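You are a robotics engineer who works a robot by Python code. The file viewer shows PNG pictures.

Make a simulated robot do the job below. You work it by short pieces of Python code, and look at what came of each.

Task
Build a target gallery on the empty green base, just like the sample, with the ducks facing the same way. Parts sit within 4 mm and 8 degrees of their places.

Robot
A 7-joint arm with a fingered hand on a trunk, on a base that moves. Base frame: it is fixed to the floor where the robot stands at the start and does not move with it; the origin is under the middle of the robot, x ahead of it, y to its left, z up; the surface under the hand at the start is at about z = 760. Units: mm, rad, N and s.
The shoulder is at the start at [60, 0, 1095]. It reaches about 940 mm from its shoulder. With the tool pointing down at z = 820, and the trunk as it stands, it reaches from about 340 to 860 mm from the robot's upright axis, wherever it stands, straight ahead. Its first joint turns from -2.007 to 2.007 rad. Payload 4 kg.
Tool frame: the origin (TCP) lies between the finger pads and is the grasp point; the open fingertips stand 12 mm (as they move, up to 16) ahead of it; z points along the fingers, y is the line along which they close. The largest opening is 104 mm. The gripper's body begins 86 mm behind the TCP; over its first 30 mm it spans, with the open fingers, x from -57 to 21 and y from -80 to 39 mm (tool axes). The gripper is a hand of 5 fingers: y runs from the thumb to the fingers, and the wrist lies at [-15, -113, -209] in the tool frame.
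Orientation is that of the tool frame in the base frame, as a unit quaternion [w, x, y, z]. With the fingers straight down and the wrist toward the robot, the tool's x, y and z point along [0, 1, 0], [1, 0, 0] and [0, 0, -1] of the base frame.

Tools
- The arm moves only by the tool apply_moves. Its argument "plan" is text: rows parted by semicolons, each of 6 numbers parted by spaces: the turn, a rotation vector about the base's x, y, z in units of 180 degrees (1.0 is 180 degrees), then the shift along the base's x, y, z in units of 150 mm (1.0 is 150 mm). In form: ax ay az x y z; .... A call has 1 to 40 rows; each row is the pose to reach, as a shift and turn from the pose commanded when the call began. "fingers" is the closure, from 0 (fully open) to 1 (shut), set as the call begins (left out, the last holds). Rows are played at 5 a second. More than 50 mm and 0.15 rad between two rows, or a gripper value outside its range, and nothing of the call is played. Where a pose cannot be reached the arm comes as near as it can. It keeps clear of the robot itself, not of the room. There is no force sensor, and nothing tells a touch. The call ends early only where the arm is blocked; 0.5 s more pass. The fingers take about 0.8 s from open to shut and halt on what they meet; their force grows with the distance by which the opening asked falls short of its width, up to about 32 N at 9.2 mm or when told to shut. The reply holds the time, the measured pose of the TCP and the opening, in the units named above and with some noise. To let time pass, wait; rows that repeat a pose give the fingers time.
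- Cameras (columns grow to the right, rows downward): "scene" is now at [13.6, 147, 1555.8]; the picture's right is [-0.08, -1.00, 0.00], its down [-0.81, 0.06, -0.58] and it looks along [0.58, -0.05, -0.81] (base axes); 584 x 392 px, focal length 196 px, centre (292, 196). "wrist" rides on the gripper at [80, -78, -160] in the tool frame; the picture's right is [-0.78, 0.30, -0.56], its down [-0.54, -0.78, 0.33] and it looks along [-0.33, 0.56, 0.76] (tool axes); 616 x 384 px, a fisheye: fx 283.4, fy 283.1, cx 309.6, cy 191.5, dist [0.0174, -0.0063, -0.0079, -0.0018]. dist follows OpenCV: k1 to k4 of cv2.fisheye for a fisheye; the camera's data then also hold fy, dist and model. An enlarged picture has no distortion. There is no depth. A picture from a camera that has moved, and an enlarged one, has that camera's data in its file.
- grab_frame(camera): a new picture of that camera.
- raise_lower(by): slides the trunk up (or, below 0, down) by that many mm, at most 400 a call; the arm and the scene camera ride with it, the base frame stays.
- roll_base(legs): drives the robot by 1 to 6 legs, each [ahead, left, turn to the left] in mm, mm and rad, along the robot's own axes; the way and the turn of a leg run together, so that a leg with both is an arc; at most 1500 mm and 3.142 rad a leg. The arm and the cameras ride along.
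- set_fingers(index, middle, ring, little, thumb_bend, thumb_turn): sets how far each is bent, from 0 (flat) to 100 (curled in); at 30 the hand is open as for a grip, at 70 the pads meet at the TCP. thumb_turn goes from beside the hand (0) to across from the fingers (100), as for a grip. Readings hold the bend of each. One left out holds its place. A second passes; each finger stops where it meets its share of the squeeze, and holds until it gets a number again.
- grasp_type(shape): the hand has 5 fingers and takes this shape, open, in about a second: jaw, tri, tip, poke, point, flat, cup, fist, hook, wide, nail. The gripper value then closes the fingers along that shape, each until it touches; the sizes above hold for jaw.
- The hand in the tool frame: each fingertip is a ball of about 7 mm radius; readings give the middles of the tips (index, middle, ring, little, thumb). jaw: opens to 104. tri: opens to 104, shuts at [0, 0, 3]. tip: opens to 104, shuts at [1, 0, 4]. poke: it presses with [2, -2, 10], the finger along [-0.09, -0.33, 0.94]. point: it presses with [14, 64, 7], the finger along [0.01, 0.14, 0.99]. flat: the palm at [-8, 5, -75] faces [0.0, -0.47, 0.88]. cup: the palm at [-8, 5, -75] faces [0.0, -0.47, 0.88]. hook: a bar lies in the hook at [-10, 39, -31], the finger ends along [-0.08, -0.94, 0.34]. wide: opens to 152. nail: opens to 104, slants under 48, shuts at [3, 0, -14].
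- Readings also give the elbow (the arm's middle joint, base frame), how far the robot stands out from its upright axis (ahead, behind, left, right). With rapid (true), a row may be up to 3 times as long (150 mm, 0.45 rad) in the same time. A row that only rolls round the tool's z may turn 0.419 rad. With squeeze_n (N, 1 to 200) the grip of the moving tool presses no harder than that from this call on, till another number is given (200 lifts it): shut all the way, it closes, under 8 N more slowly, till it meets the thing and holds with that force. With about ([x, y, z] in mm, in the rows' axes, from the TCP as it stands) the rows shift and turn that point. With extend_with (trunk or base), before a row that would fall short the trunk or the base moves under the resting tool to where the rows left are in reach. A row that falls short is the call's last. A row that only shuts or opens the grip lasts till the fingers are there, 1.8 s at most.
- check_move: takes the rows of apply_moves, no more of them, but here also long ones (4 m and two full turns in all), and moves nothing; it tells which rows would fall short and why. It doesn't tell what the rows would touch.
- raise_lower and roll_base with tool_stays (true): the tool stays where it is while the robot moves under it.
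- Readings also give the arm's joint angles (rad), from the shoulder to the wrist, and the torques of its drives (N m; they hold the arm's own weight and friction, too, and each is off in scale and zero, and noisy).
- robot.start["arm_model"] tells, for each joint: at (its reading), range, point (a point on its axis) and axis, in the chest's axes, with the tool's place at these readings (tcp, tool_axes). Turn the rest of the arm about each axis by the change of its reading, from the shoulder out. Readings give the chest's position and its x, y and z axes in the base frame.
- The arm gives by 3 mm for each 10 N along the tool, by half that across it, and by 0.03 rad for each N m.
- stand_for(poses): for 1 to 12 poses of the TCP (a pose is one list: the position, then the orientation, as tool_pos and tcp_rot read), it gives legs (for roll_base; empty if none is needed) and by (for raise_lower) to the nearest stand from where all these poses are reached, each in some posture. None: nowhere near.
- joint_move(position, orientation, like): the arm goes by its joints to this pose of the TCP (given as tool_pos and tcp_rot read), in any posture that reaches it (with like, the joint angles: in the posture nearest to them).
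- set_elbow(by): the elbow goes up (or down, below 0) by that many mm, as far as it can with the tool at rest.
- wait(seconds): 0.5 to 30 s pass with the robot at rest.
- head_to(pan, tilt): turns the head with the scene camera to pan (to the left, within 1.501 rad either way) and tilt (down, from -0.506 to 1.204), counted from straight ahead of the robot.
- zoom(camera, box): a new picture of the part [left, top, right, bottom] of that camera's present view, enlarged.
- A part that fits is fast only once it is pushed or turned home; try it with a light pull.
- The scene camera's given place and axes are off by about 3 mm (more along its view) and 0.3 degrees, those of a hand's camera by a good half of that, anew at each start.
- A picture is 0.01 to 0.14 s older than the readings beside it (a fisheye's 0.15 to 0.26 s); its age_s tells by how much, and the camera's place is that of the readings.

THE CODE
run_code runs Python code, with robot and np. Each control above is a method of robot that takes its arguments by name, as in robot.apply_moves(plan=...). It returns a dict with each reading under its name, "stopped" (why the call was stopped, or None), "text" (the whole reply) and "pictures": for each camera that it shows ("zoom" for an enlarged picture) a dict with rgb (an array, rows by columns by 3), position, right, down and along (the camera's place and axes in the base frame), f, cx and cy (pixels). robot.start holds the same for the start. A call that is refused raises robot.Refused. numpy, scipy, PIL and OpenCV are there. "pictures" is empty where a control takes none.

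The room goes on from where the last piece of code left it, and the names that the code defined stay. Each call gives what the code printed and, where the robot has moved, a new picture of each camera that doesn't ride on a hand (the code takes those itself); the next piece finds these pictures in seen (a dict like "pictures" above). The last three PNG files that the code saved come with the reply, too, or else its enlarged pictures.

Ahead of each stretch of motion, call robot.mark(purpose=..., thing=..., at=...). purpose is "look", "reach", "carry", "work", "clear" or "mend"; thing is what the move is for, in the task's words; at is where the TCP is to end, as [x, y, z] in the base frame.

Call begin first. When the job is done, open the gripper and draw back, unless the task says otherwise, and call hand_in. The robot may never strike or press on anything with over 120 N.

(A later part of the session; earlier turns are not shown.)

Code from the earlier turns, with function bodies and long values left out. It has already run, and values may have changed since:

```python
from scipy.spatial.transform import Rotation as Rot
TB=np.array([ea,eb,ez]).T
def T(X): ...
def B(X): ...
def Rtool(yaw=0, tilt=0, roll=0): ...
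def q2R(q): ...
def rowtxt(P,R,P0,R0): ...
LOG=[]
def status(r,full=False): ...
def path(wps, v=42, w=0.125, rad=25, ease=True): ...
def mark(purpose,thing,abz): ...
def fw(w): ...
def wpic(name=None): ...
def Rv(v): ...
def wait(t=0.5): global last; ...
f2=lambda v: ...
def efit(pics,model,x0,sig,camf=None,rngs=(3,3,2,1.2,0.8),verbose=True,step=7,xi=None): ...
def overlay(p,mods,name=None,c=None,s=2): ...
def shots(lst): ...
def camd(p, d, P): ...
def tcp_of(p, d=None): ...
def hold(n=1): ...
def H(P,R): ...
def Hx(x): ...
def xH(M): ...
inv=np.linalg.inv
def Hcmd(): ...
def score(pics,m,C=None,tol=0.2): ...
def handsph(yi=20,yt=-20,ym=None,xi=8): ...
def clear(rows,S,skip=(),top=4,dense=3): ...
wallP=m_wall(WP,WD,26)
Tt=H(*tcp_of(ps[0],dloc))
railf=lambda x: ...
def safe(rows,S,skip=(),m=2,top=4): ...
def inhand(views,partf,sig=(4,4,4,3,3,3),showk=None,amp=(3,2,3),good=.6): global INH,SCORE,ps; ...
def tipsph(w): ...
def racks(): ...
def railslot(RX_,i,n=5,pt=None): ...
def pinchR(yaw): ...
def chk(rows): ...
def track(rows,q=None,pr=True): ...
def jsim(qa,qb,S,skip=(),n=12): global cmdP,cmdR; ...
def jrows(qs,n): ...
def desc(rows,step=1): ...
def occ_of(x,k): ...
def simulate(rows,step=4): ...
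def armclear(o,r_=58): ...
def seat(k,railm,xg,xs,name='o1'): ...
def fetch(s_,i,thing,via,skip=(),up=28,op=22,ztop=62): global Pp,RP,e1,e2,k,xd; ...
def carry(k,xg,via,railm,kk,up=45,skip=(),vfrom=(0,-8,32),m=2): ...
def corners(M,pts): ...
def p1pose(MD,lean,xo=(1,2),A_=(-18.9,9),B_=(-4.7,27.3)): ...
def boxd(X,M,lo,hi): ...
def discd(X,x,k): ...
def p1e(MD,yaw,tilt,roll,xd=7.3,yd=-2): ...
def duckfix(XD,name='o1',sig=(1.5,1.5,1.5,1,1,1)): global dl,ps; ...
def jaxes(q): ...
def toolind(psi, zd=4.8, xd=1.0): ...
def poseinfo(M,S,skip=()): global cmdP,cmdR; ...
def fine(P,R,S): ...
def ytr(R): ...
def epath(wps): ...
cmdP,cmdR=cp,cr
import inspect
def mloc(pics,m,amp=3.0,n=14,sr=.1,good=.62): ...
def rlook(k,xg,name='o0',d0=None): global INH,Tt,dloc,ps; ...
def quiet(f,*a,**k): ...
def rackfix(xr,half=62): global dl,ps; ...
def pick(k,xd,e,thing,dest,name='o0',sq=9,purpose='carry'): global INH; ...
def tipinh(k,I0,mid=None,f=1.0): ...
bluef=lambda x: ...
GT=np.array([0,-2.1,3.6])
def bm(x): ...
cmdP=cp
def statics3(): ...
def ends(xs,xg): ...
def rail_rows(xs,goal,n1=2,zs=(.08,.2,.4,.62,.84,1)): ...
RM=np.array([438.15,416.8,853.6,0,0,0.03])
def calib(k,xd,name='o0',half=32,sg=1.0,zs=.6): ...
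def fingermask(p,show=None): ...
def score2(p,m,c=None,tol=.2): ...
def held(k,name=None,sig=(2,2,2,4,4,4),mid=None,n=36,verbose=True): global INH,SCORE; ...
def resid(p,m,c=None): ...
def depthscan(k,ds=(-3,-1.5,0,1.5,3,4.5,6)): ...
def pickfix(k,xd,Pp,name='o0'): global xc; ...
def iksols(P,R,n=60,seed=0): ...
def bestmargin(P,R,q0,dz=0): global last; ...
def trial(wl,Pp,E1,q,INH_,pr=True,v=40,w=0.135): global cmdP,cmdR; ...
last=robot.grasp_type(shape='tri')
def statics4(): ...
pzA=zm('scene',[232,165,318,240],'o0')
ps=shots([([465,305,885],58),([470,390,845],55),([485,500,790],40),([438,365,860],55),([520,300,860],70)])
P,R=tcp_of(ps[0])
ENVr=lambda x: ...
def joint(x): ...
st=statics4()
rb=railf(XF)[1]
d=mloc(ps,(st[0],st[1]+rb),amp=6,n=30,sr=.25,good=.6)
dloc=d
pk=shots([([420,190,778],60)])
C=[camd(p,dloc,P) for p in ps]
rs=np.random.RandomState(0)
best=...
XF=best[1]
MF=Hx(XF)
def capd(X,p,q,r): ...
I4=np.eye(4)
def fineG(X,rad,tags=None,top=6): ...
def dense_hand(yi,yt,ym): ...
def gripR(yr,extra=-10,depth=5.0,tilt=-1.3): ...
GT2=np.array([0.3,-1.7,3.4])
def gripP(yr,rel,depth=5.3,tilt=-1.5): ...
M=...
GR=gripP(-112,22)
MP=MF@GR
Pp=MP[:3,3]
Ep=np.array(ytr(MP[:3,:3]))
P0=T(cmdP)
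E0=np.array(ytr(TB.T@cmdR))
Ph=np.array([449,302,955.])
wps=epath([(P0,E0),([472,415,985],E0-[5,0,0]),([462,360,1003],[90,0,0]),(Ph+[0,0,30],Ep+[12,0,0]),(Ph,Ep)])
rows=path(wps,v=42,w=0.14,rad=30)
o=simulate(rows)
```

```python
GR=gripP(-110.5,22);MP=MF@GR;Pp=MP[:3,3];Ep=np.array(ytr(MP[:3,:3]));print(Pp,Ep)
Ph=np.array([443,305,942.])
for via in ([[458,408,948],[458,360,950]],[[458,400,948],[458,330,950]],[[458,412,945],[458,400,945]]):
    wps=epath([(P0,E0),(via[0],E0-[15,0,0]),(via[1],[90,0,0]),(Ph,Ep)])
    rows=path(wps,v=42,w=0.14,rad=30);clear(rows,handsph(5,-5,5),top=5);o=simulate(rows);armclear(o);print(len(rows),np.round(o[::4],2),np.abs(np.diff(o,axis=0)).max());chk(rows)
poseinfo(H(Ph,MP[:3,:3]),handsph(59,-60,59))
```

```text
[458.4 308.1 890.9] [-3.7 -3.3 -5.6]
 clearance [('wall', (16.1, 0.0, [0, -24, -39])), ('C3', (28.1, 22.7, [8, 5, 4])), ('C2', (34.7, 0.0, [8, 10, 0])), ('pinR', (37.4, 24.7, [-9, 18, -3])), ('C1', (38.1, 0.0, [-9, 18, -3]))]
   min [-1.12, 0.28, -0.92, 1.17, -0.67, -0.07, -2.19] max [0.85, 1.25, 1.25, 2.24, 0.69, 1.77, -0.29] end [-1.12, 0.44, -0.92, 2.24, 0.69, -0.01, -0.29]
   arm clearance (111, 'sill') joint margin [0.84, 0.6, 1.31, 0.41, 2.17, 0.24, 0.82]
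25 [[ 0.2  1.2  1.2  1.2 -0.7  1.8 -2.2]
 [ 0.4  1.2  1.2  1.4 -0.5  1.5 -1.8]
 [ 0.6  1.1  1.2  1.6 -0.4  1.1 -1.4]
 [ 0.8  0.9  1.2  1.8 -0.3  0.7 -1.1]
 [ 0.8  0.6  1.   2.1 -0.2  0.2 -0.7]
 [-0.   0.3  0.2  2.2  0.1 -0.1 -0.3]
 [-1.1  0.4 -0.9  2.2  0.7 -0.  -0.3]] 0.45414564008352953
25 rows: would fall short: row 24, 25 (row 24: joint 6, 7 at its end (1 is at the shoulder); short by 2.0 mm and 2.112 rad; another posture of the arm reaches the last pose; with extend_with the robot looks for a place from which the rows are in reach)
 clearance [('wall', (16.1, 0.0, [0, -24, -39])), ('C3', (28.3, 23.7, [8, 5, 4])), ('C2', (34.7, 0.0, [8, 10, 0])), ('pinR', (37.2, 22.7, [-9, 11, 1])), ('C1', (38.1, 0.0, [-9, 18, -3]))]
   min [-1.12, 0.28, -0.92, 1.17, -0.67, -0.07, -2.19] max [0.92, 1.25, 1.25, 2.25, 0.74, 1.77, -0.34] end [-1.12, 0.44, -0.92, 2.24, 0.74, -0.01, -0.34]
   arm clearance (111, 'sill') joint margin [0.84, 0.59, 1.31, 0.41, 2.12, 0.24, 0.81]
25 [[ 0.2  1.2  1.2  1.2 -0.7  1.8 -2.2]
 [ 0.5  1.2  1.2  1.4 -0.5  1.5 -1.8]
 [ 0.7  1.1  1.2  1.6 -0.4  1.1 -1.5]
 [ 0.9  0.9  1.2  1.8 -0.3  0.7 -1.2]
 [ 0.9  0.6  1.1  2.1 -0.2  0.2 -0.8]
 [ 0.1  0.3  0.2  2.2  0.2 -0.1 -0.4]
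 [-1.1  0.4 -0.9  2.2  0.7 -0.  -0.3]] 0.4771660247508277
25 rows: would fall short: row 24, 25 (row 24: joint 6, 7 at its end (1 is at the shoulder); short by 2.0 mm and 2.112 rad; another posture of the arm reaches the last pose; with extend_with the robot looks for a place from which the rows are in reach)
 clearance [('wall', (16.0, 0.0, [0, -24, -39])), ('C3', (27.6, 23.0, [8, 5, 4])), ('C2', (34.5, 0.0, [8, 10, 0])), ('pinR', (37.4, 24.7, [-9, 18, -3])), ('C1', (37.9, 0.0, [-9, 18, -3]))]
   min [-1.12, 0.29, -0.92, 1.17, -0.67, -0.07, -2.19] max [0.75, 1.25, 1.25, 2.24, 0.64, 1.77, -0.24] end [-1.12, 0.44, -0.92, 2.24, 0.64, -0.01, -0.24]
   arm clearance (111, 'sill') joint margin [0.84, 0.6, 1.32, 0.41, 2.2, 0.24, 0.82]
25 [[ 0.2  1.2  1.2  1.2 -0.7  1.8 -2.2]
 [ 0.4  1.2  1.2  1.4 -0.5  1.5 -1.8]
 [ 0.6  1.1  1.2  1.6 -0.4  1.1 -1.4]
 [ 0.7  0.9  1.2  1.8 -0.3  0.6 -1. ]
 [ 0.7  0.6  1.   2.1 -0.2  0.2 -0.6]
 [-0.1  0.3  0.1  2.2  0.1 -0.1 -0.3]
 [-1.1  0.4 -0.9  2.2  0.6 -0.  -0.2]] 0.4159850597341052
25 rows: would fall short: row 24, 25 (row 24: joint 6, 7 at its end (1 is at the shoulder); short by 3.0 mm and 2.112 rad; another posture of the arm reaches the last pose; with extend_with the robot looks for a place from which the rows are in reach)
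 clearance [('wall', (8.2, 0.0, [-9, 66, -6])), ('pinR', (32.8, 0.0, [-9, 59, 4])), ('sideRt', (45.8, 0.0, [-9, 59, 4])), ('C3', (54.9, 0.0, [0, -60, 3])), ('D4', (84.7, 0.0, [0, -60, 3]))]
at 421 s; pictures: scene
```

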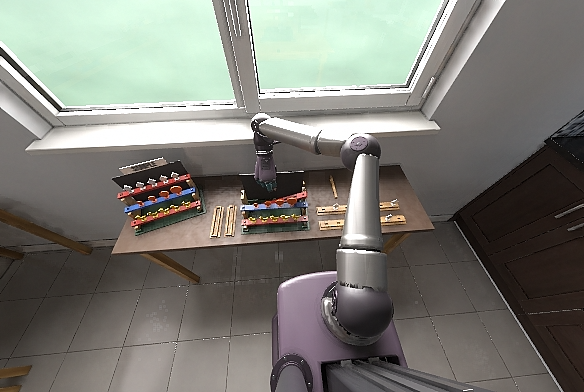

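```python
def plantxt(rows):
    out=[];prev=np.zeros(3)
    for P_,R_ in rows:
        v=Rot.from_matrix(R_@cmdR.T).as_rotvec();n=np.linalg.norm(v)
        if n>1e-6:
            v2=v*(n-2*np.pi)/n
            if np.linalg.norm(v2-prev)<np.linalg.norm(v-prev): v=v2
        prev=v;out.append(' '.join('%.6f'%u for u in np.r_[v/np.pi,(P_-cmdP)/150]))
    return '; '.join(out)
print(plantxt(rows[3:4]),'|',rowtxt(*rows[3],cmdP,cmdR))
def chk(rows):
    c=robot.check_move(plan=plantxt(rows));t=c['text'];print(len(rows),'rows:',t.split('\nfingertips')[0][:500]);return 'every row is in reach' in t
def play(rows,fingers=None,squeeze=None,full=False,check=True):
    global cmdP,cmdR,last
    plan=plantxt(rows)
    if check:
        c=robot.check_move(plan=plan)
        if 'every row is in reach' not in c['text']: print(c['text']);raise RuntimeError('not in reach')
    kw={}
    if fingers is not None: kw['fingers']=float(fingers)
    if squeeze is not None: kw['squeeze_n']=float(squeeze)
    r=robot.apply_moves(plan=plan,**kw);last=r
    cmdP,cmdR=rows[-1]
    LOG.append((cmdP,cmdR,{k:v for k,v in r.items() if k!='pictures'}))
    status(r,full)
    if r['stopped']:
        print(r['text']);cmdP=np.array(r['tool_pos']);cmdR=q2R(r['tcp_rot']);raise RuntimeError('stopped')
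    return r
wps=epath([(P0,E0),([458,408,948],E0-[15,0,0]),([458,360,950],[90,0,0]),(Ph,Ep)])
rows0=path(wps,v=42,w=0.14,rad=30);chk(rows0);o0=simulate(rows0)
# the lifting and laying-down path
Lp=141.2+110.5;FLO=767.3
def railpose(P,theta,yaw):  # rail pose from its pinch point, slope (deg, +b end low) and yaw
    R_=Rv([0,0,yaw])@Rv([-theta,0,0]);return H(np.array(P)-R_@[0,-110.5,-5.3],R_)
p0=(MF@[0,-110.5,-5.3,1])[:3];print(p0,FLO+Lp*np.sin(np.radians(27.6))+4.5*np.cos(np.radians(27.6)))
def liftposes(p0,n=12):
    out=[]
    for t in np.linspace(0,1,n+1)[1:]:
        s=t**1.25;th=27.6+(90-27.6)*s;f=min(1,s*1.5);z=p0[2]+(Lp*(np.sin(np.radians(th))-np.sin(np.radians(27.6)))+4.5*(np.cos(np.radians(th))-np.cos(np.radians(27.6))))
        out.append(railpose([p0[0]+(480-p0[0])*f,p0[1]+(345-p0[1])*s,z],th,-4.8*(1-f)))
    return out
LP=liftposes(p0)
ys=np.linspace(-141,141,30);RS=np.array([[x_,y,z_,1] for y in ys for x_ in (-12.1,12.1) for z_ in (0,-9.8)])
for M in LP:
    Mt=M@GR;S=tipsph(21);print(np.round(Mt[:3,3]),np.round(ytr(Mt[:3,:3])),'low',np.round((M@[0,141.2,-9.8,1])[:3]),fineG(S[:,:3]@Mt[:3,:3].T+Mt[:3,3],S[:,3],None,2),fineG((RS@M.T)[:,:3],np.zeros(len(RS)),None,3))
```

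```text
0.002353 0.001080 -0.141862 -0.141284 0.004530 0.117134 | 0.002353 0.001080 -0.141862 -0.141284 0.004530 0.117134
25 rows: every row is in reach
   min [-1.12, 0.28, -0.92, 1.17, -0.67, -0.07, -2.19] max [0.85, 1.25, 1.25, 2.24, 0.69, 1.77, -0.29] end [-1.12, 0.44, -0.92, 2.24, 0.69, -0.01, -0.29]
[456.9 308.1 887.4] 887.8995281462096
[460. 310. 902.] [-4. -1. -8.] low [475. 524. 767.] [('c4', (7.2, None)), ('stepR', (9.3, None))] [('floor', (0.0, None)), ('blue', (1.7, None)), ('c4', (7.3, None))]
[462. 312. 916.] [ -3.  -1. -12.] low [475. 517. 767.] [('pinR', (14.2, None)), ('c4', (14.2, None))] [('floor', (0.0, None)), ('blue', (3.7, None)), ('c4', (9.5, None))]
[465. 315. 931.] [ -3.  -1. -17.] low [475. 508. 767.] [('wall', (16.7, None)), ('pinR', (25.2, None))] [('floor', (0.0, None)), ('blue', (6.0, None)), ('c4', (12.5, None))]
[467. 318. 946.] [ -2.  -1. -21.] low [475. 497. 767.] [('wall', (16.6, None)), ('c4', (38.4, None))] [('floor', (0.0, None)), ('blue', (7.9, None)), ('c4', (15.6, None))]
[470. 322. 962.] [ -1.  -1. -26.] low [475. 484. 767.] [('wall', (19.7, None)), ('c4', (52.3, None))] [('floor', (0.0, None)), ('blue', (9.8, None)), ('c3', (18.8, None))]
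[473. 325. 976.] [ -1.  -1. -32.] low [476. 468. 767.] [('wall', (24.8, None)), ('c4', (66.0, None))] [('floor', (0.0, None)), ('blue', (11.6, None)), ('c3', (21.1, None))]
[476. 329. 989.] [  0.  -1. -37.] low [477. 451. 767.] [('wall', (32.9, None)), ('c4', (78.8, None))] [('floor', (0.0, None)), ('blue', (13.7, None)), ('c3', (23.5, None))]
[ 479.  332. 1000.] [  1.  -1. -43.] low [479. 432. 767.] [('wall', (40.6, None)), ('c4', (90.2, None))] [('floor', (0.0, None)), ('blue', (15.9, None)), ('c3', (26.0, None))]
[ 482.  336. 1009.] [  1.  -0. -49.] low [480. 411. 767.] [('wall', (47.3, None)), ('c4', (99.4, None))] [('floor', (0.0, None)), ('blue', (17.6, None)), ('c3', (27.8, None))]
[ 482.  340. 1016.] [  1.  -0. -55.] low [480. 389. 767.] [('wall', (53.2, None)), ('c4', (106.0, None))] [('floor', (0.0, None)), ('blue', (17.6, None)), ('c3', (27.8, None))]
[ 482.  344. 1019.] [  1.  -0. -62.] low [480. 365. 767.] [('wall', (56.4, None)), ('c4', (109.9, None))] [('floor', (0.0, None)), ('blue', (17.6, None)), ('c4', (27.8, None))]
[ 482.  348. 1020.] [  2.   0. -68.] low [480. 341. 767.] [('wall', (56.3, None)), ('pinL', (107.0, None))] [('floor', (0.0, None)), ('blue', (17.6, None)), ('c4', (27.8, None))]
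at 421 s; pictures: scene
```

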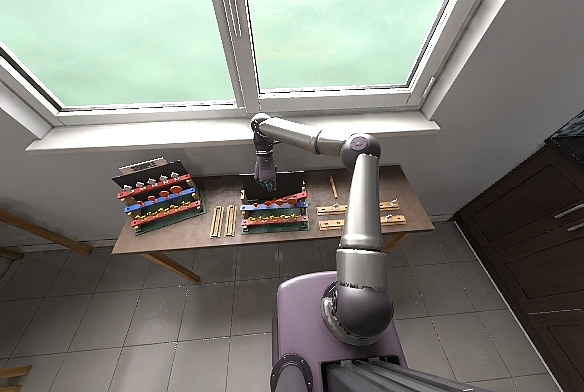

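```python
def asrows(Ms): return [(B(M[:3,3]),TB@M[:3,:3]) for M in Ms]
def layposes(a=546,bend=171,GR_=None):
    out=[]
    c=np.array([a,bend,761.9])  # pivot corner
    for th in (86,80,73,66,59,52,45,38,31,24,18,14.4):
        R_=Rv([-th,0,0]);out.append(H(c-R_@[0,141.2,-9.8],R_))
    e=np.array([a,124.0,773.9]);yl=(inv(out[-1])@np.r_[e,1])[1]
    for th in (10,6,2.5,0.3):
        R_=Rv([-th,0,0]);out.append(H(e-R_@[0,yl,-9.8],R_))
    return out
LY=layposes();print(xH(LY[-1]),xH(LY[-1]@GR))
cp,cr=cmdP,cmdR
try:
    q=o0[-1].copy();cmdP,cmdR=rows0[-1]
    seq=[]
    r1=path([(Pp,TB@MP[:3,:3])],v=15);seq.append(r1)
    r2=asrows([M@GR for M in LP]);seq.append(r2)
    cmdP,cmdR=r2[-1];Rv_=cmdR;Pv=T(cmdP);Mv=LY[0]@GR
    r3=path([(Pv+[0,0,158],Rv_),([484,225,Pv[2]+158],Rv_),(Mv[:3,3]+[0,8,70],Rv_),(Mv[:3,3]+[0,14,8],Rv_)],v=36,rad=20);seq.append(r3)
    r4=asrows([M@GR for M in LY]);seq.append(r4)
    cmdP,cmdR=rows0[-1]
    for r_ in seq:
        o=np.array(track(r_,q=q,pr=False));q=o[-1];clear(r_,tipsph(21),top=3);armclear(o);print(len(r_),np.abs(np.diff(o,axis=0)).max().round(2),np.round(o[::4],2),np.round(o[-1],2));cmdP,cmdR=r_[-1]
finally: cmdP,cmdR=cp,cr
allr=rows0[3::4]+[rows0[-1]]+[seq[0][-1]]+seq[1][1::2]+seq[2][1::3]+seq[3][1::2];chk(allr)
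```

```text
[546.   31.4 784.2  -0.3   0.    0. ] [ 547.6  -80.7  782.6 -115.7 -116.3  -23.7]
 clearance [('C3', (1.4, 5.7, [0, -26, -17])), ('sideRt', (4.4, 5.0, [0, 18, 4])), ('pinR', (8.1, 3.7, [0, 22, 0]))]
   arm clearance (207, 'C3') joint margin [0.88, 0.76, 1.7, 0.42, 2.18, 1.83, 2.71]
6 0.11 [[-1.1  0.4 -0.9  2.2  0.7 -0.  -0.3]
 [-0.8  0.5 -0.6  2.2  0.6 -0.2 -0.2]] [-0.8  0.5 -0.5  2.2  0.6 -0.2 -0.2]
 clearance [('C3', (0.9, 0.3, [0, -23, -10])), ('sideRt', (5.2, 0.0, [0, 18, 4])), ('pinR', (9.2, 0.0, [0, 18, 4]))]
   arm clearance (203, 'wall') joint margin [0.34, 0.89, 1.03, 0.49, 2.14, 1.24, 2.74]
12 0.21 [[-1.   0.6 -0.8  2.2  0.7 -0.  -0.3]
 [-1.5  0.9 -1.3  2.   0.6  0.4 -0.1]
 [-1.6  1.2 -1.5  1.8  0.4  0.6 -0.1]] [-1.6  1.5 -1.5  1.7  0.3  0.8 -0. ]
 clearance [('wall', (55.7, 15.7, [86, -88, -174])), ('sill', (70.2, 15.7, [8, 37, -33])), ('C3', (76.3, 15.7, [86, -88, -174]))]
   arm clearance (155, 'wall') joint margin [0.34, 1.26, 0.8, 0.79, 2.59, 1.11, 2.68]
16 0.09 [[-1.6  1.4 -1.6  1.7  0.3  0.8 -0. ]
 [-1.6  1.2 -1.7  1.6  0.2  0.9 -0.2]
 [-1.5  1.1 -1.8  1.8  0.1  0.6 -0.3]
 [-1.3  1.2 -1.5  1.8  0.2  0.3 -0.2]] [-1.2  1.3 -1.4  1.9  0.3  0.3 -0.2]
 clearance [('table', (10.3, 15.7, [0, 18, 4])), ('stick2', (11.3, 15.7, [0, 18, 4])), ('rackB', (39.6, 15.7, [0, -26, -17]))]
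   arm clearance (131, 'B6') joint margin [0.76, 0.86, 1.15, 0.74, 2.58, 1.43, 2.05]
16 0.41 [[-1.2  1.3 -1.4  1.9  0.3  0.2 -0.2]
 [-0.5  0.6 -0.8  1.9  0.2 -0.  -0.5]
 [ 0.9  0.8  0.4  1.7 -0.   0.1 -0.7]
 [ 1.2  1.2  0.7  1.4  0.   0.4 -0.9]] [ 1.2  1.3  0.8  1.2  0.1  0.6 -0.9]
27 rows: every row is in reach
at 421 s; pictures: scene
```

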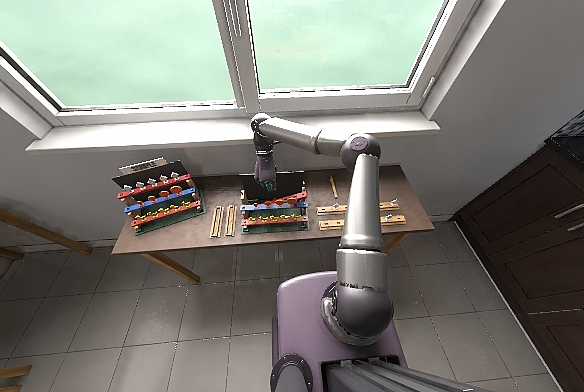

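```python
mark('mend','fallen top rail',Pp)
safe(rows0,handsph(5,-5,5),m=10)
r=play(rows0);last=robot.grasp_type(shape='tip');status(last,True)
VF=[([460,320,885],55),([465,395,850],55),([410,340,810],55)]
def frlook(show=(0,),amp=4):
    global ps,dloc,XF,MF,Tt
    ps=shots(VF)
    for q in ps: fingermask(q)
    P,R=tcp_of(ps[0]);st=statics4();dloc=mloc(ps,(st[0],st[1]+railf(XF)[1]),amp=amp,n=16,sr=.15,good=.55);C=[camd(p,dloc,P) for p in ps]
    x,sd=efit(ps[:2],railf,XF,[2,2,2,1,1,1],lambda x,k:C[k],rngs=(2,1.5,1.2,.8));print(' rail',f2(x),'chg',f2(x-XF),round(score(ps[:2],railf(x),C),2))
    Tt=H(*tcp_of(ps[0],dloc));ft=np.array(last['fingertips'])[[0,4]]@Tt[:3,:3].T+Tt[:3,3]
    print(' tips',np.round(ft,1).tolist(),'in rail',np.round((ft-x[:3])@Rv(x[3:]),1).tolist())
    for i in show: overlay(ps[i],[(st[0],st[1]),railf(x)],'o%d'%i,C[i])
    return x
x=frlook((0,1))
```

```text
clearance [('wall', (16.1, 0.0, [0, -24, -39])), ('C3', (28.1, 22.7, [8, 5, 4])), ('C2', (34.7, 0.0, [8, 10, 0])), ('pinR', (37.4, 24.7, [-9, 18, -3]))]
t 426.9 pos [443.1 304.  942.6] off [ 0.1 -1.   0.6] rot off [0.02, -0.21, -0.33] w 0.1 stopped None
t 427.8 pos [443.1 303.9 942.3] off [ 0.1 -1.1  0.3] rot off [-0.07, -0.13, -0.18] w 97.9 stopped None
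 tips [[1.0, 57.0, 3.8], [-8.6, -6.1, -44.5], [-25.0, -7.6, -57.2], [-35.1, -8.7, -65.8], [0.3, -56.9, 1.8]] bend [31.0, 92.0, 96.0, 98.0, 32.0, 100.0] 
 q [-1.115, 0.436, -0.922, 2.238, 0.637, -0.003, -0.239] tq [0.35, -10.05, -2.83, -5.02, 0.02, -0.87, 0.03] elbow [  95.2  357.5 1412.6]
 loc score 0.80 try 0 fit n,med mm: [(378, 0.09), (353, 0.02), (840, 0.05)]
 loc corr [-0.0, 0.56, 1.09, -0.01, -0.11, 0.11] true tcp [442.4 305.1 943.1] true-cmd [-0.6  0.1  1.1] rot [0.14, -0.15, -0.13]
 fit n,med mm: [(290, 0.04), (214, 0.05)]
 rail [466.29, 407.96, 842.36, -27.12, 0.34, -5.1] chg [0.1, -0.13, 1.36, 0.52, 1.18, -0.28] 0.6
 tips [[499.4, 301.9, 942.6], [385.9, 309.1, 937.9]] in rail [[43.7, -136.9, 41.9], [-70.1, -137.9, 37.9]]
at 430 s; pictures: scene, o0.png, o1.png
```

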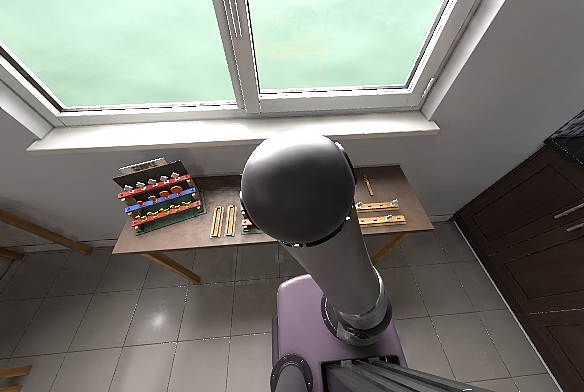

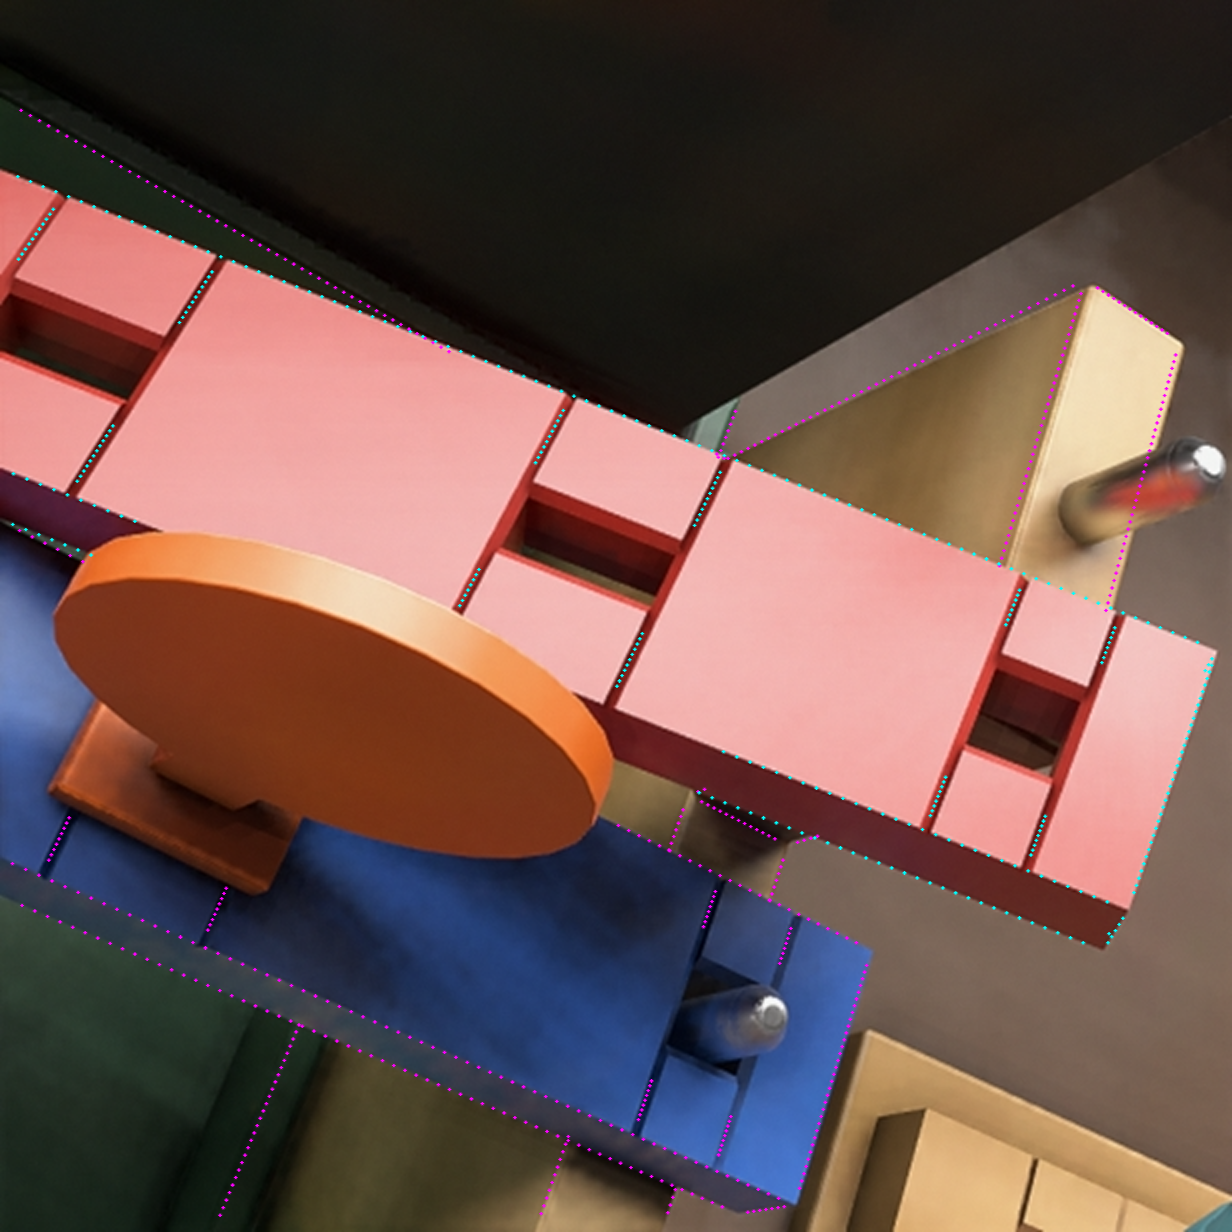

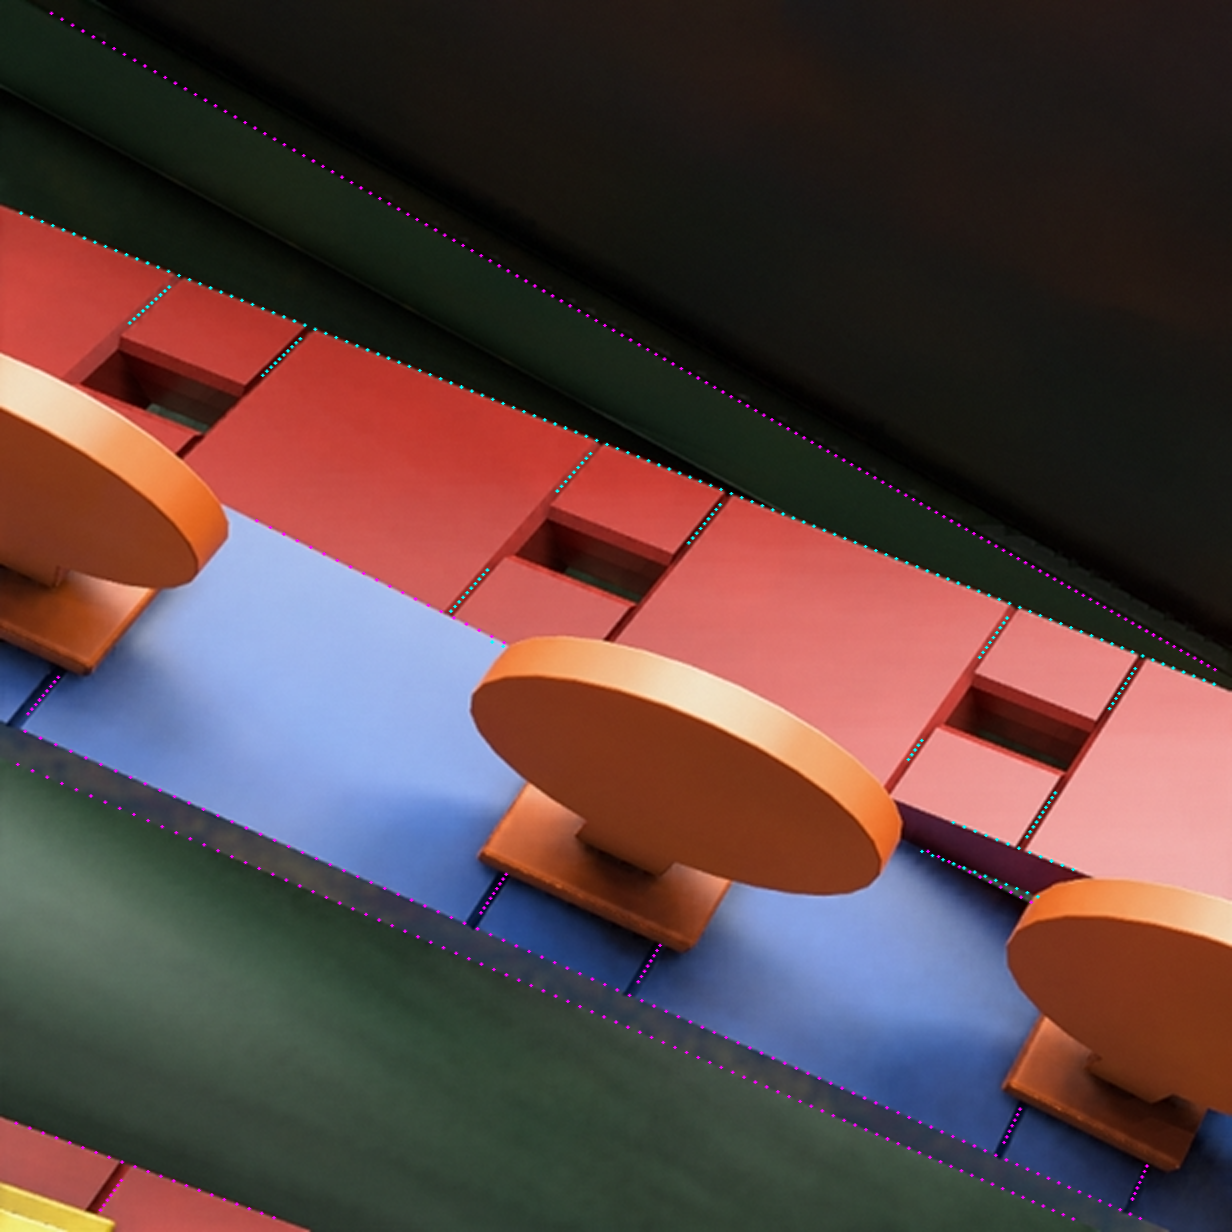

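```python
XF=(XF+x)/2;MF=Hx(XF)
GR=gripP(-111,22,depth=5.7);MP=MF@GR;Pp=MP[:3,3]-[-0.6,0.1,1.1];RP=TB@MP[:3,:3];print(Pp,ytr(MP[:3,:3]))
rows=hold(1)+path([(Pp+[0,-0.5,26],RP),(Pp,RP)],v=13,rad=8)
for P_,R_ in rows[2:]:
    S=tipsph(35);X=T(S[:,:3]@R_.T+P_)+[-.6,.1,1.1];print(np.round(T(P_)),fineG(X,S[:,3],None,3),round(float((boxd(X,MF,[-12.1,-141,-9.8],[12.1,141,0])-S[:,3]).min()),1))
r=play(rows,fingers=fw(35));r=wait();status(r,True)
x=frlook((0,))
```

```text
[458.9 307.1 890. ] [-4.  -2.7 -5.4]
[450. 306. 930.] [('pinR', (21.4, None)), ('c4', (30.3, None)), ('wall', (30.8, None))] 23.3
[456. 306. 921.] [('pinR', (13.1, None)), ('c4', (21.5, None)), ('stepR', (24.4, None))] 17.4
[459. 307. 910.] [('pinR', (7.4, None)), ('c4', (13.9, None)), ('stepR', (14.9, None))] 8.7
[459. 307. 900.] [('pinR', (6.5, None)), ('stepR', (7.0, None)), ('c4', (8.7, None))] 3.8
[459. 307. 893.] [('stepR', (3.9, None)), ('c4', (6.4, None)), ('pinR', (6.6, None))] 3.6
[459. 307. 890.] [('stepR', (3.8, None)), ('c4', (5.8, None)), ('pinR', (6.7, None))] 3.7
t 435.9 pos [458.7 306.6 891.9] off [-0.2 -0.4  1.9] rot off [-0.28, 0.0, -0.1] w 36.1 stopped None
t 436.4 pos [458.6 306.5 891.8] off [-0.4 -0.6  1.8] rot off [-0.28, 0.01, -0.0] w 36.1 stopped None
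 tips [[0.3, 25.3, 4.2], [-9.1, -4.7, -47.1], [-25.1, -7.3, -54.9], [-36.0, -8.2, -61.9], [-0.2, -25.8, 3.1]] bend [56.0, 93.0, 95.0, 96.0, 57.0, 100.0] 
 q [-0.777, 0.539, -0.548, 2.196, 0.583, -0.159, -0.182] tq [-0.11, -12.38, -2.98, -4.38, 0.02, -0.81, 0.03] elbow [ 157.3  350.9 1394. ]
 loc score 0.79 try 0 fit n,med mm: [(165, 0.07), (243, 0.04), (701, 0.07)]
 loc corr [-0.6, 2.03, -0.42, 0.08, -0.05, 0.11] true tcp [458.  307.2 891.2] true-cmd [-0.9  0.2  1.2] rot [-0.34, -0.11, 0.13]
 fit n,med mm: [(170, 0.02), (210, 0.02)]
 rail [466.63, 407.45, 841.55, -27.12, 0.05, -5.02] chg [0.39, -0.58, -0.13, 0.26, 0.29, -0.06] 0.52
 tips [[483.4, 305.4, 888.3], [432.4, 308.5, 886.9]] in rail [[26.3, -110.3, -4.5], [-24.8, -111.2, -5.5]]
at 436 s; pictures: scene, o0.png
```

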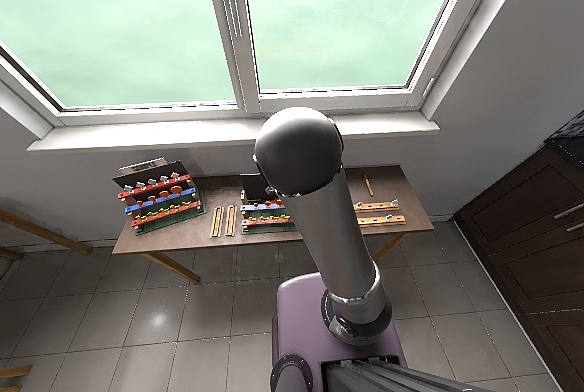

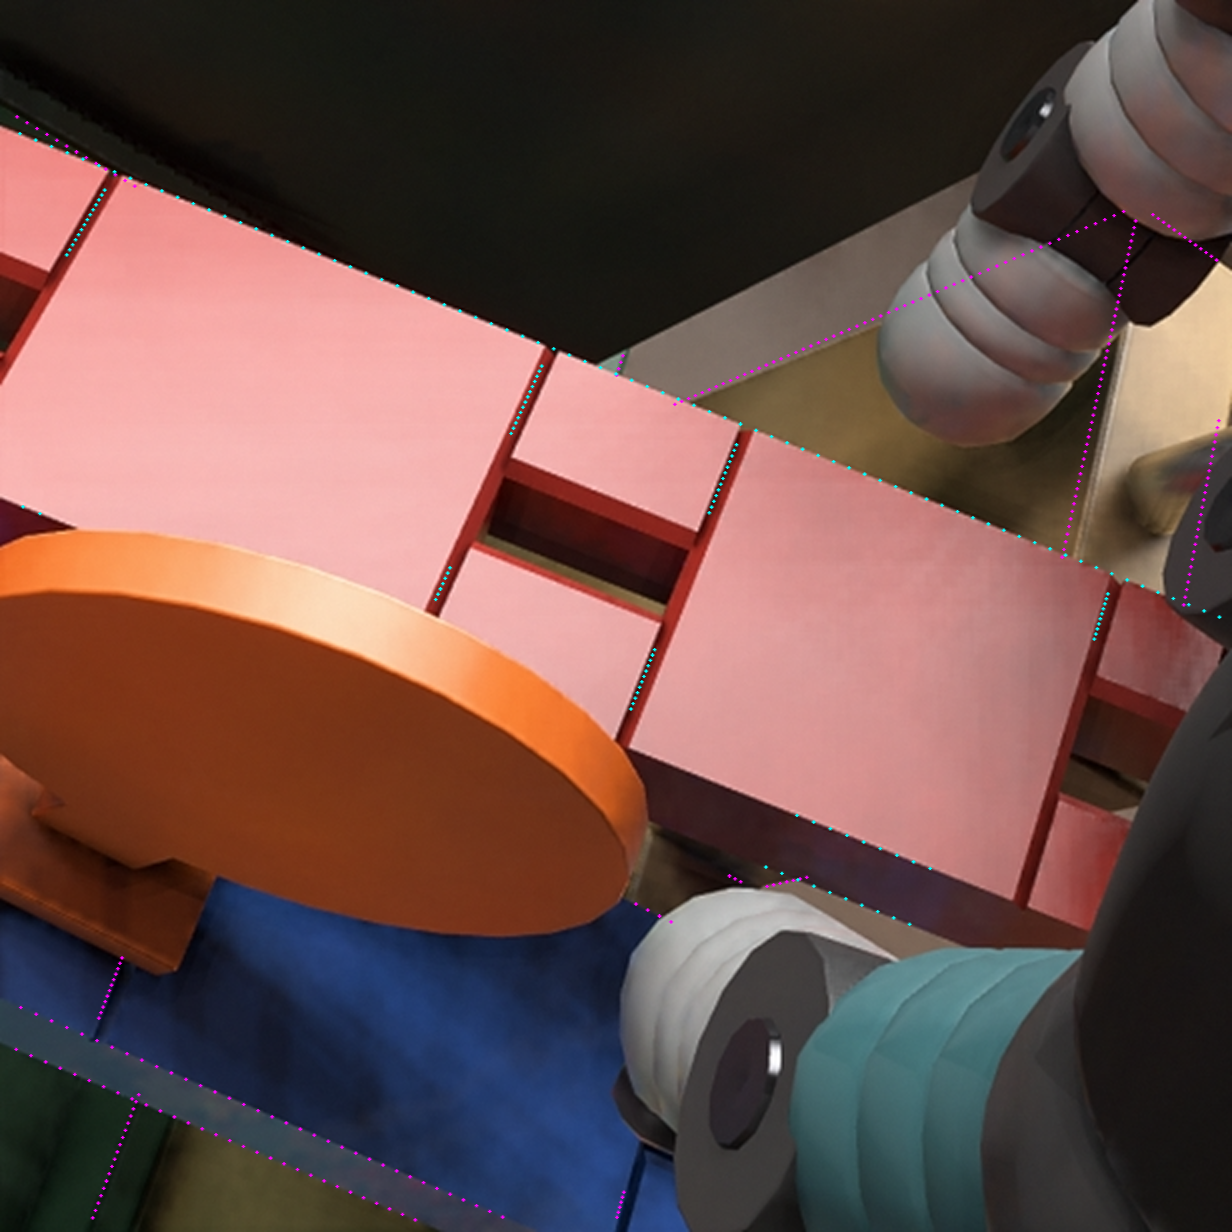

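```python
XF=x.copy();MF=Hx(XF)
P1=T(cmdP)+[1.0,0,-0.6]
r=play([(B(P1),cmdR)]*4,fingers=1,squeeze=10);status(r,True)
x=frlook((0,))
```

```text
t 437.7 pos [459.6 306.2 889.7] off [-0.3 -0.8  0.3] rot off [-0.28, 0.01, -0.0] w 22.0 stopped None
t 437.7 pos [459.6 306.2 889.7] off [-0.3 -0.8  0.3] rot off [-0.28, 0.01, -0.0] w 22.0 stopped None
 tips [[-0.3, 17.6, 3.8], [-8.6, -3.6, -50.5], [-24.9, -6.2, -58.3], [-36.4, -7.7, -64.1], [-0.2, -15.6, 3.2]] bend [61.0, 95.0, 97.0, 98.0, 63.0, 100.0] 
 q [-0.771, 0.541, -0.543, 2.194, 0.581, -0.161, -0.18] tq [0.5, -12.78, -2.66, -4.32, 0.01, -1.05, 0.09] elbow [ 160.   352.7 1395.3]
 loc score 0.76 try 0 fit n,med mm: [(138, 0.11), (231, 0.02), (706, 0.06)]
 loc corr [-0.65, 2.57, 0.98, 0.15, -0.1, 0.12] true tcp [459.  307.3 890. ] true-cmd [-1.   0.2  0.6] rot [-0.14, -0.08, 0.17]
 fit n,med mm: [(91, 0.26), (197, 0.31)]
 rail [467.52, 407.71, 841.57, -26.3, -0.74, -6.02] chg [0.89, 0.26, 0.02, 0.82, -0.79, -1.01] 0.19
 tips [[476.7, 305.4, 887.1], [443.6, 307.8, 886.1]] in rail [[20.8, -110.3, -4.4], [-12.4, -111.2, -4.6]]
at 438 s; pictures: scene, o0.png
```

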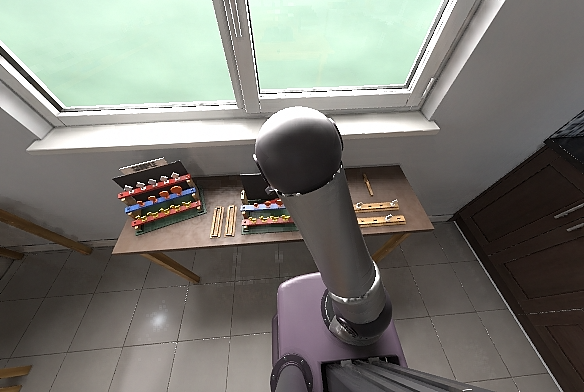

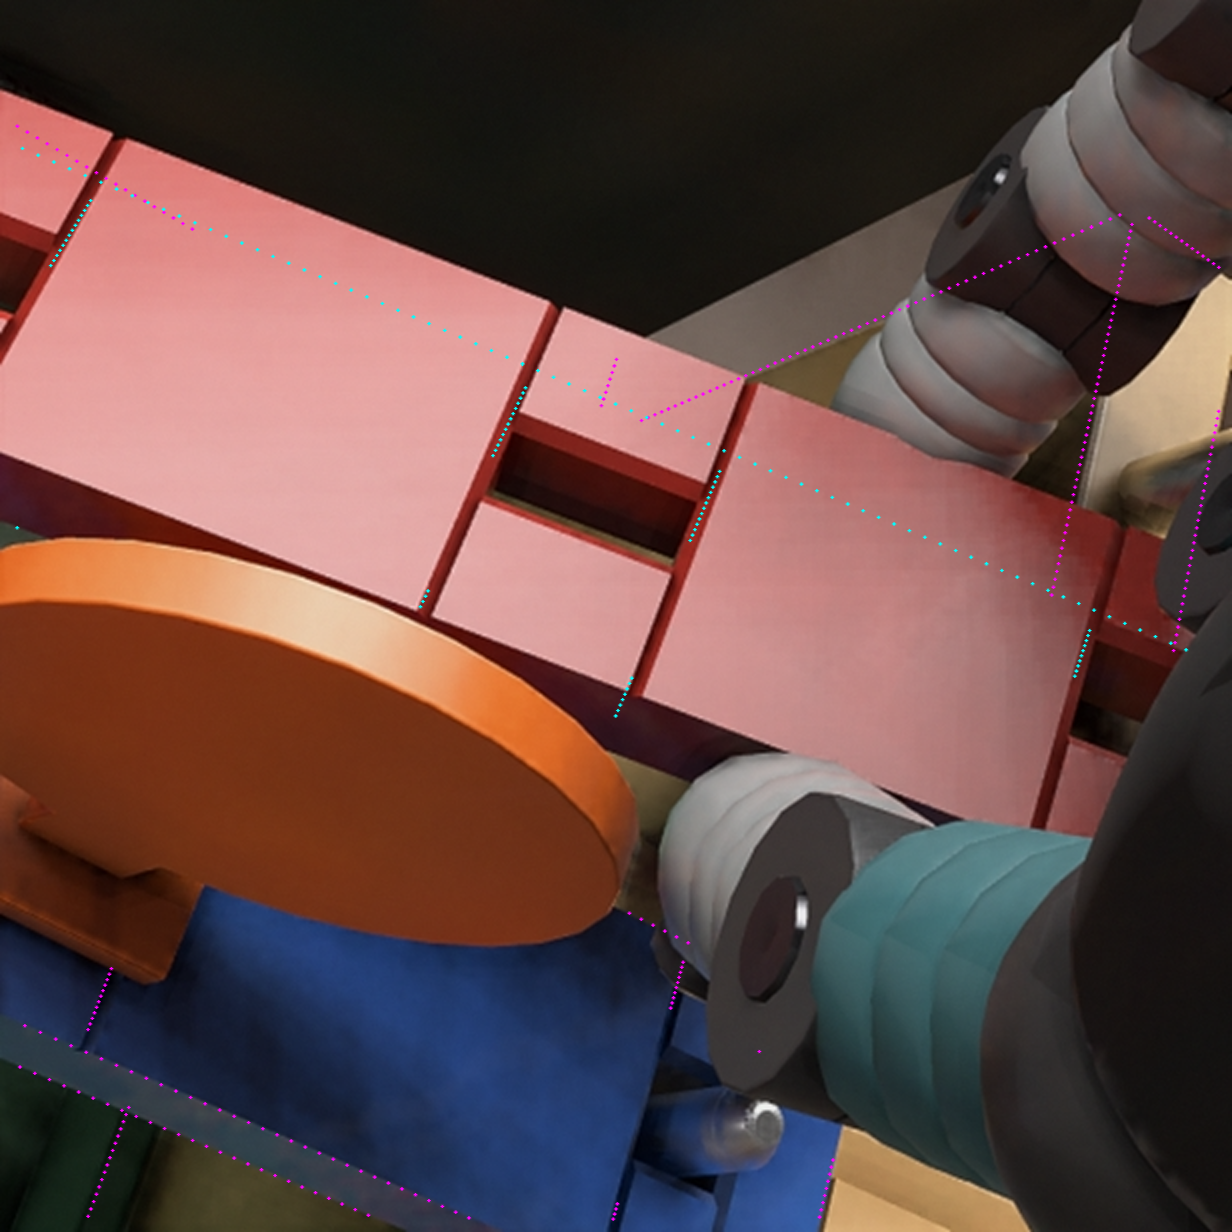

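```python
XF=xH(H([478,530,770],Rv([0,0,1.05]))@H([-478,-530,-770],np.eye(3))@MF)
x=frlook((0,));XF=x.copy();MF=Hx(XF);INH=inv(Tt)@MF;print(xH(inv(INH)))
```

```text
loc score 0.79 try 0 fit n,med mm: [(133, 0.11), (231, 0.02), (706, 0.06)]
 loc corr [-0.64, 2.57, 0.97, 0.15, -0.1, 0.12] true tcp [459.  307.3 890. ] true-cmd [-1.   0.2  0.6] rot [-0.14, -0.08, 0.17]
 fit n,med mm: [(176, 0.01), (238, 0.02)]
 rail [468.98, 407.78, 841.79, -26.89, 0.66, -4.07] chg [0.1, 0.52, 0.24, 0.22, 0.86, -0.08] 0.6
 tips [[476.7, 305.4, 887.1], [443.6, 307.8, 886.1]] in rail [[15.2, -111.0, -5.6], [-18.0, -110.6, -6.4]]
[  -2.6 -111.9   -2.7 -117.1 -116.1  -24.6]
at 438 s; pictures: o0.png
```

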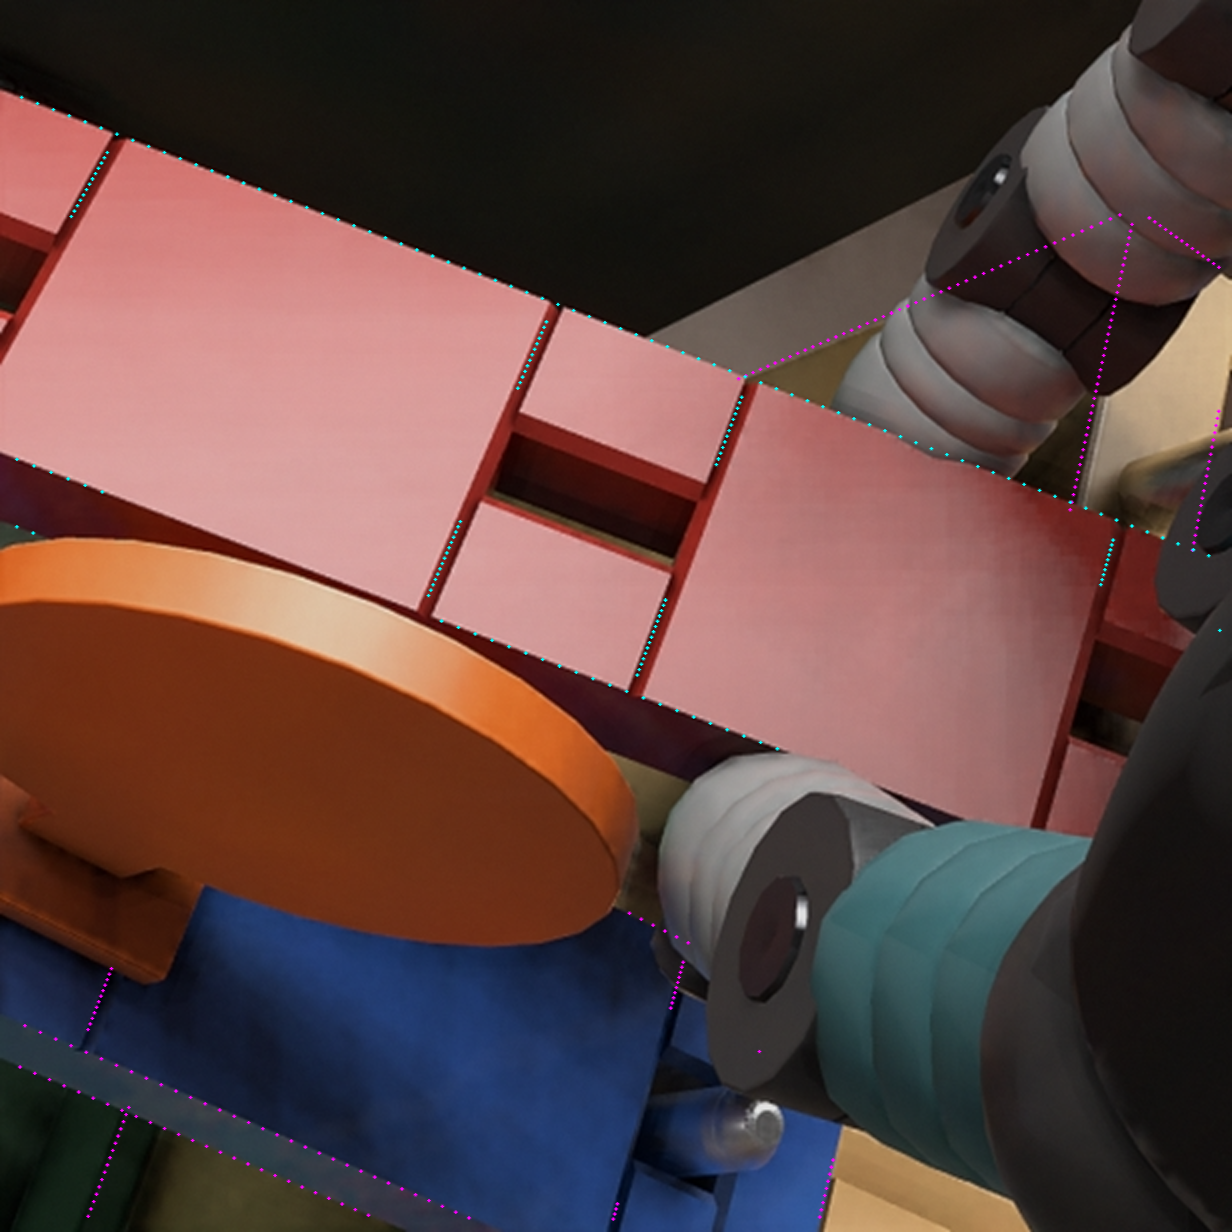

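```python
PQ=np.array([0,-110.8,-6.0]);Lp=141.2+110.8
def railpose(P,theta,yaw,pit=0):
    R_=Rv([0,0,yaw])@Rv([-theta,0,0])@Rv([0,pit,0]);return H(np.array(P)-R_@PQ,R_)
p0=(MF@np.r_[PQ,1])[:3];e_=Rot.from_matrix(MF[:3,:3]).as_euler('ZXY',degrees=True);print(p0,e_)
y0,th0,pi0=e_[0],-e_[1],e_[2]
LP=[]
for t in np.linspace(0,1,15)[1:]:
    s=t**1.3;th=th0+(90-th0)*s;f=min(1,s*1.5);z=p0[2]+(Lp*(np.sin(np.radians(th))-np.sin(np.radians(th0)))+3.8*(np.cos(np.radians(th))-np.cos(np.radians(th0))))
    LP.append(railpose([p0[0]+(482-p0[0])*f,p0[1]+(350-p0[1])*s,z],th,y0*(1-f),pi0*(1-f)))
Kc=inv(MF)@Hcmd()
rows=asrows([M@Kc for M in LP])
for M in LP[::3]+[LP[-1]]:
    Mt=M@inv(INH);S=tipsph(21);print(np.round(Mt[:3,3]),'low',np.round((M@[0,141.2,-9.8,1])[:3],1),fineG(S[:,:3]@Mt[:3,:3].T+Mt[:3,3],S[:,3],None,2),fineG((RS@M.T)[:,:3],np.zeros(len(RS)),None,3))
mark('mend','fallen top rail',T(rows[-1][0]))
r=play(rows);r=wait();status(r,True)
W=wpic('o2');P,R=tcp_of(W);Mr=H(P,R)@INH
def railviews(Mr,lst): return [((Mr@[0,y,0,1])[:3],h) for y,h in lst]
x=inhand(railviews(Mr,((-85,45),(0,60),(100,45))),railf,sig=(3,3,3,6,4,4),showk=0,amp=(5,2,2))
print((np.array(last['fingertips'])[[0,4]]-INH[:3,3])@INH[:3,:3],Rot.from_matrix(Rv(x[3:])).as_euler('XYZ',degrees=True),'low',(Hx(x)@[0,141.2,-4.9,1])[:3])
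```

```text
[461.5 306.5 886.6] [ -4.2 -26.9  -0.3]
[460. 309. 898.] low [477.9 526.1 769.2] [('c4', (6.6, None)), ('stepR', (7.0, None))] [('floor', (1.9, None)), ('blue', (4.8, None)), ('pinR', (5.5, None))]
[465. 316. 935.] low [477.6 507.5 769.2] [('wall', (17.7, None)), ('c4', (27.9, None))] [('floor', (2.0, None)), ('blue', (9.9, None)), ('c4', (16.8, None))]
[471. 326. 974.] low [478.3 474.4 769.2] [('wall', (25.8, None)), ('c4', (63.7, None))] [('floor', (2.0, None)), ('blue', (14.1, None)), ('c3', (23.5, None))]
[ 479.  337. 1006.] low [481.6 426.9 769.2] [('wall', (46.4, None)), ('c4', (95.3, None))] [('floor', (2.1, None)), ('blue', (19.1, None)), ('wall', (28.2, None))]
[ 479.  349. 1022.] low [482.  367.7 769.2] [('wall', (59.7, None)), ('c4', (111.6, None))] [('floor', (2.1, None)), ('blue', (19.6, None)), ('wall', (27.8, None))]
[ 479.  353. 1022.] low [482.  346.2 769.2] [('wall', (59.3, None)), ('stepL', (108.6, None))] [('floor', (2.1, None)), ('blue', (19.6, None)), ('wall', (27.8, None))]
t 441.0 pos [ 482.3  351.8 1023.6] off [ 1.9 -0.9  1.5] rot off [-0.33, -0.22, 0.02] w 22.0 stopped None
t 441.5 pos [ 482.4  351.6 1023.4] off [ 2.  -1.1  1.3] rot off [-0.31, -0.04, 0.0] w 22.0 stopped None
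 tips [[0.3, 17.2, 2.6], [-7.8, -2.8, -57.7], [-24.4, -4.3, -66.6], [-37.2, -4.6, -70.1], [-0.2, -15.6, 3.2]] bend [62.0, 100.0, 100.0, 100.0, 63.0, 100.0] 
 q [-1.623, 1.499, -1.567, 1.744, 0.323, 0.77, -0.031] tq [0.06, -16.83, -9.92, -0.41, -1.11, -0.45, 0.06] elbow [  13.1  575.  1118.4]
 part score 0.83 try 0
 part [484.91, 347.86, 910.11, -92.94, -0.05, -0.62] change [0.77, -5.81, 0.15, -2.71, -0.07, -0.44] sd [0.06, 0.14, 0.06, 0.05, 0.1, 0.11]
[[  14.5 -110.7   -3.6]
 [ -18.2 -110.4   -5.9]] [-92.9   0.4  -0.4] low [485.9 335.7 769.3]
at 441 s; pictures: scene, o2.png, o0.png
```

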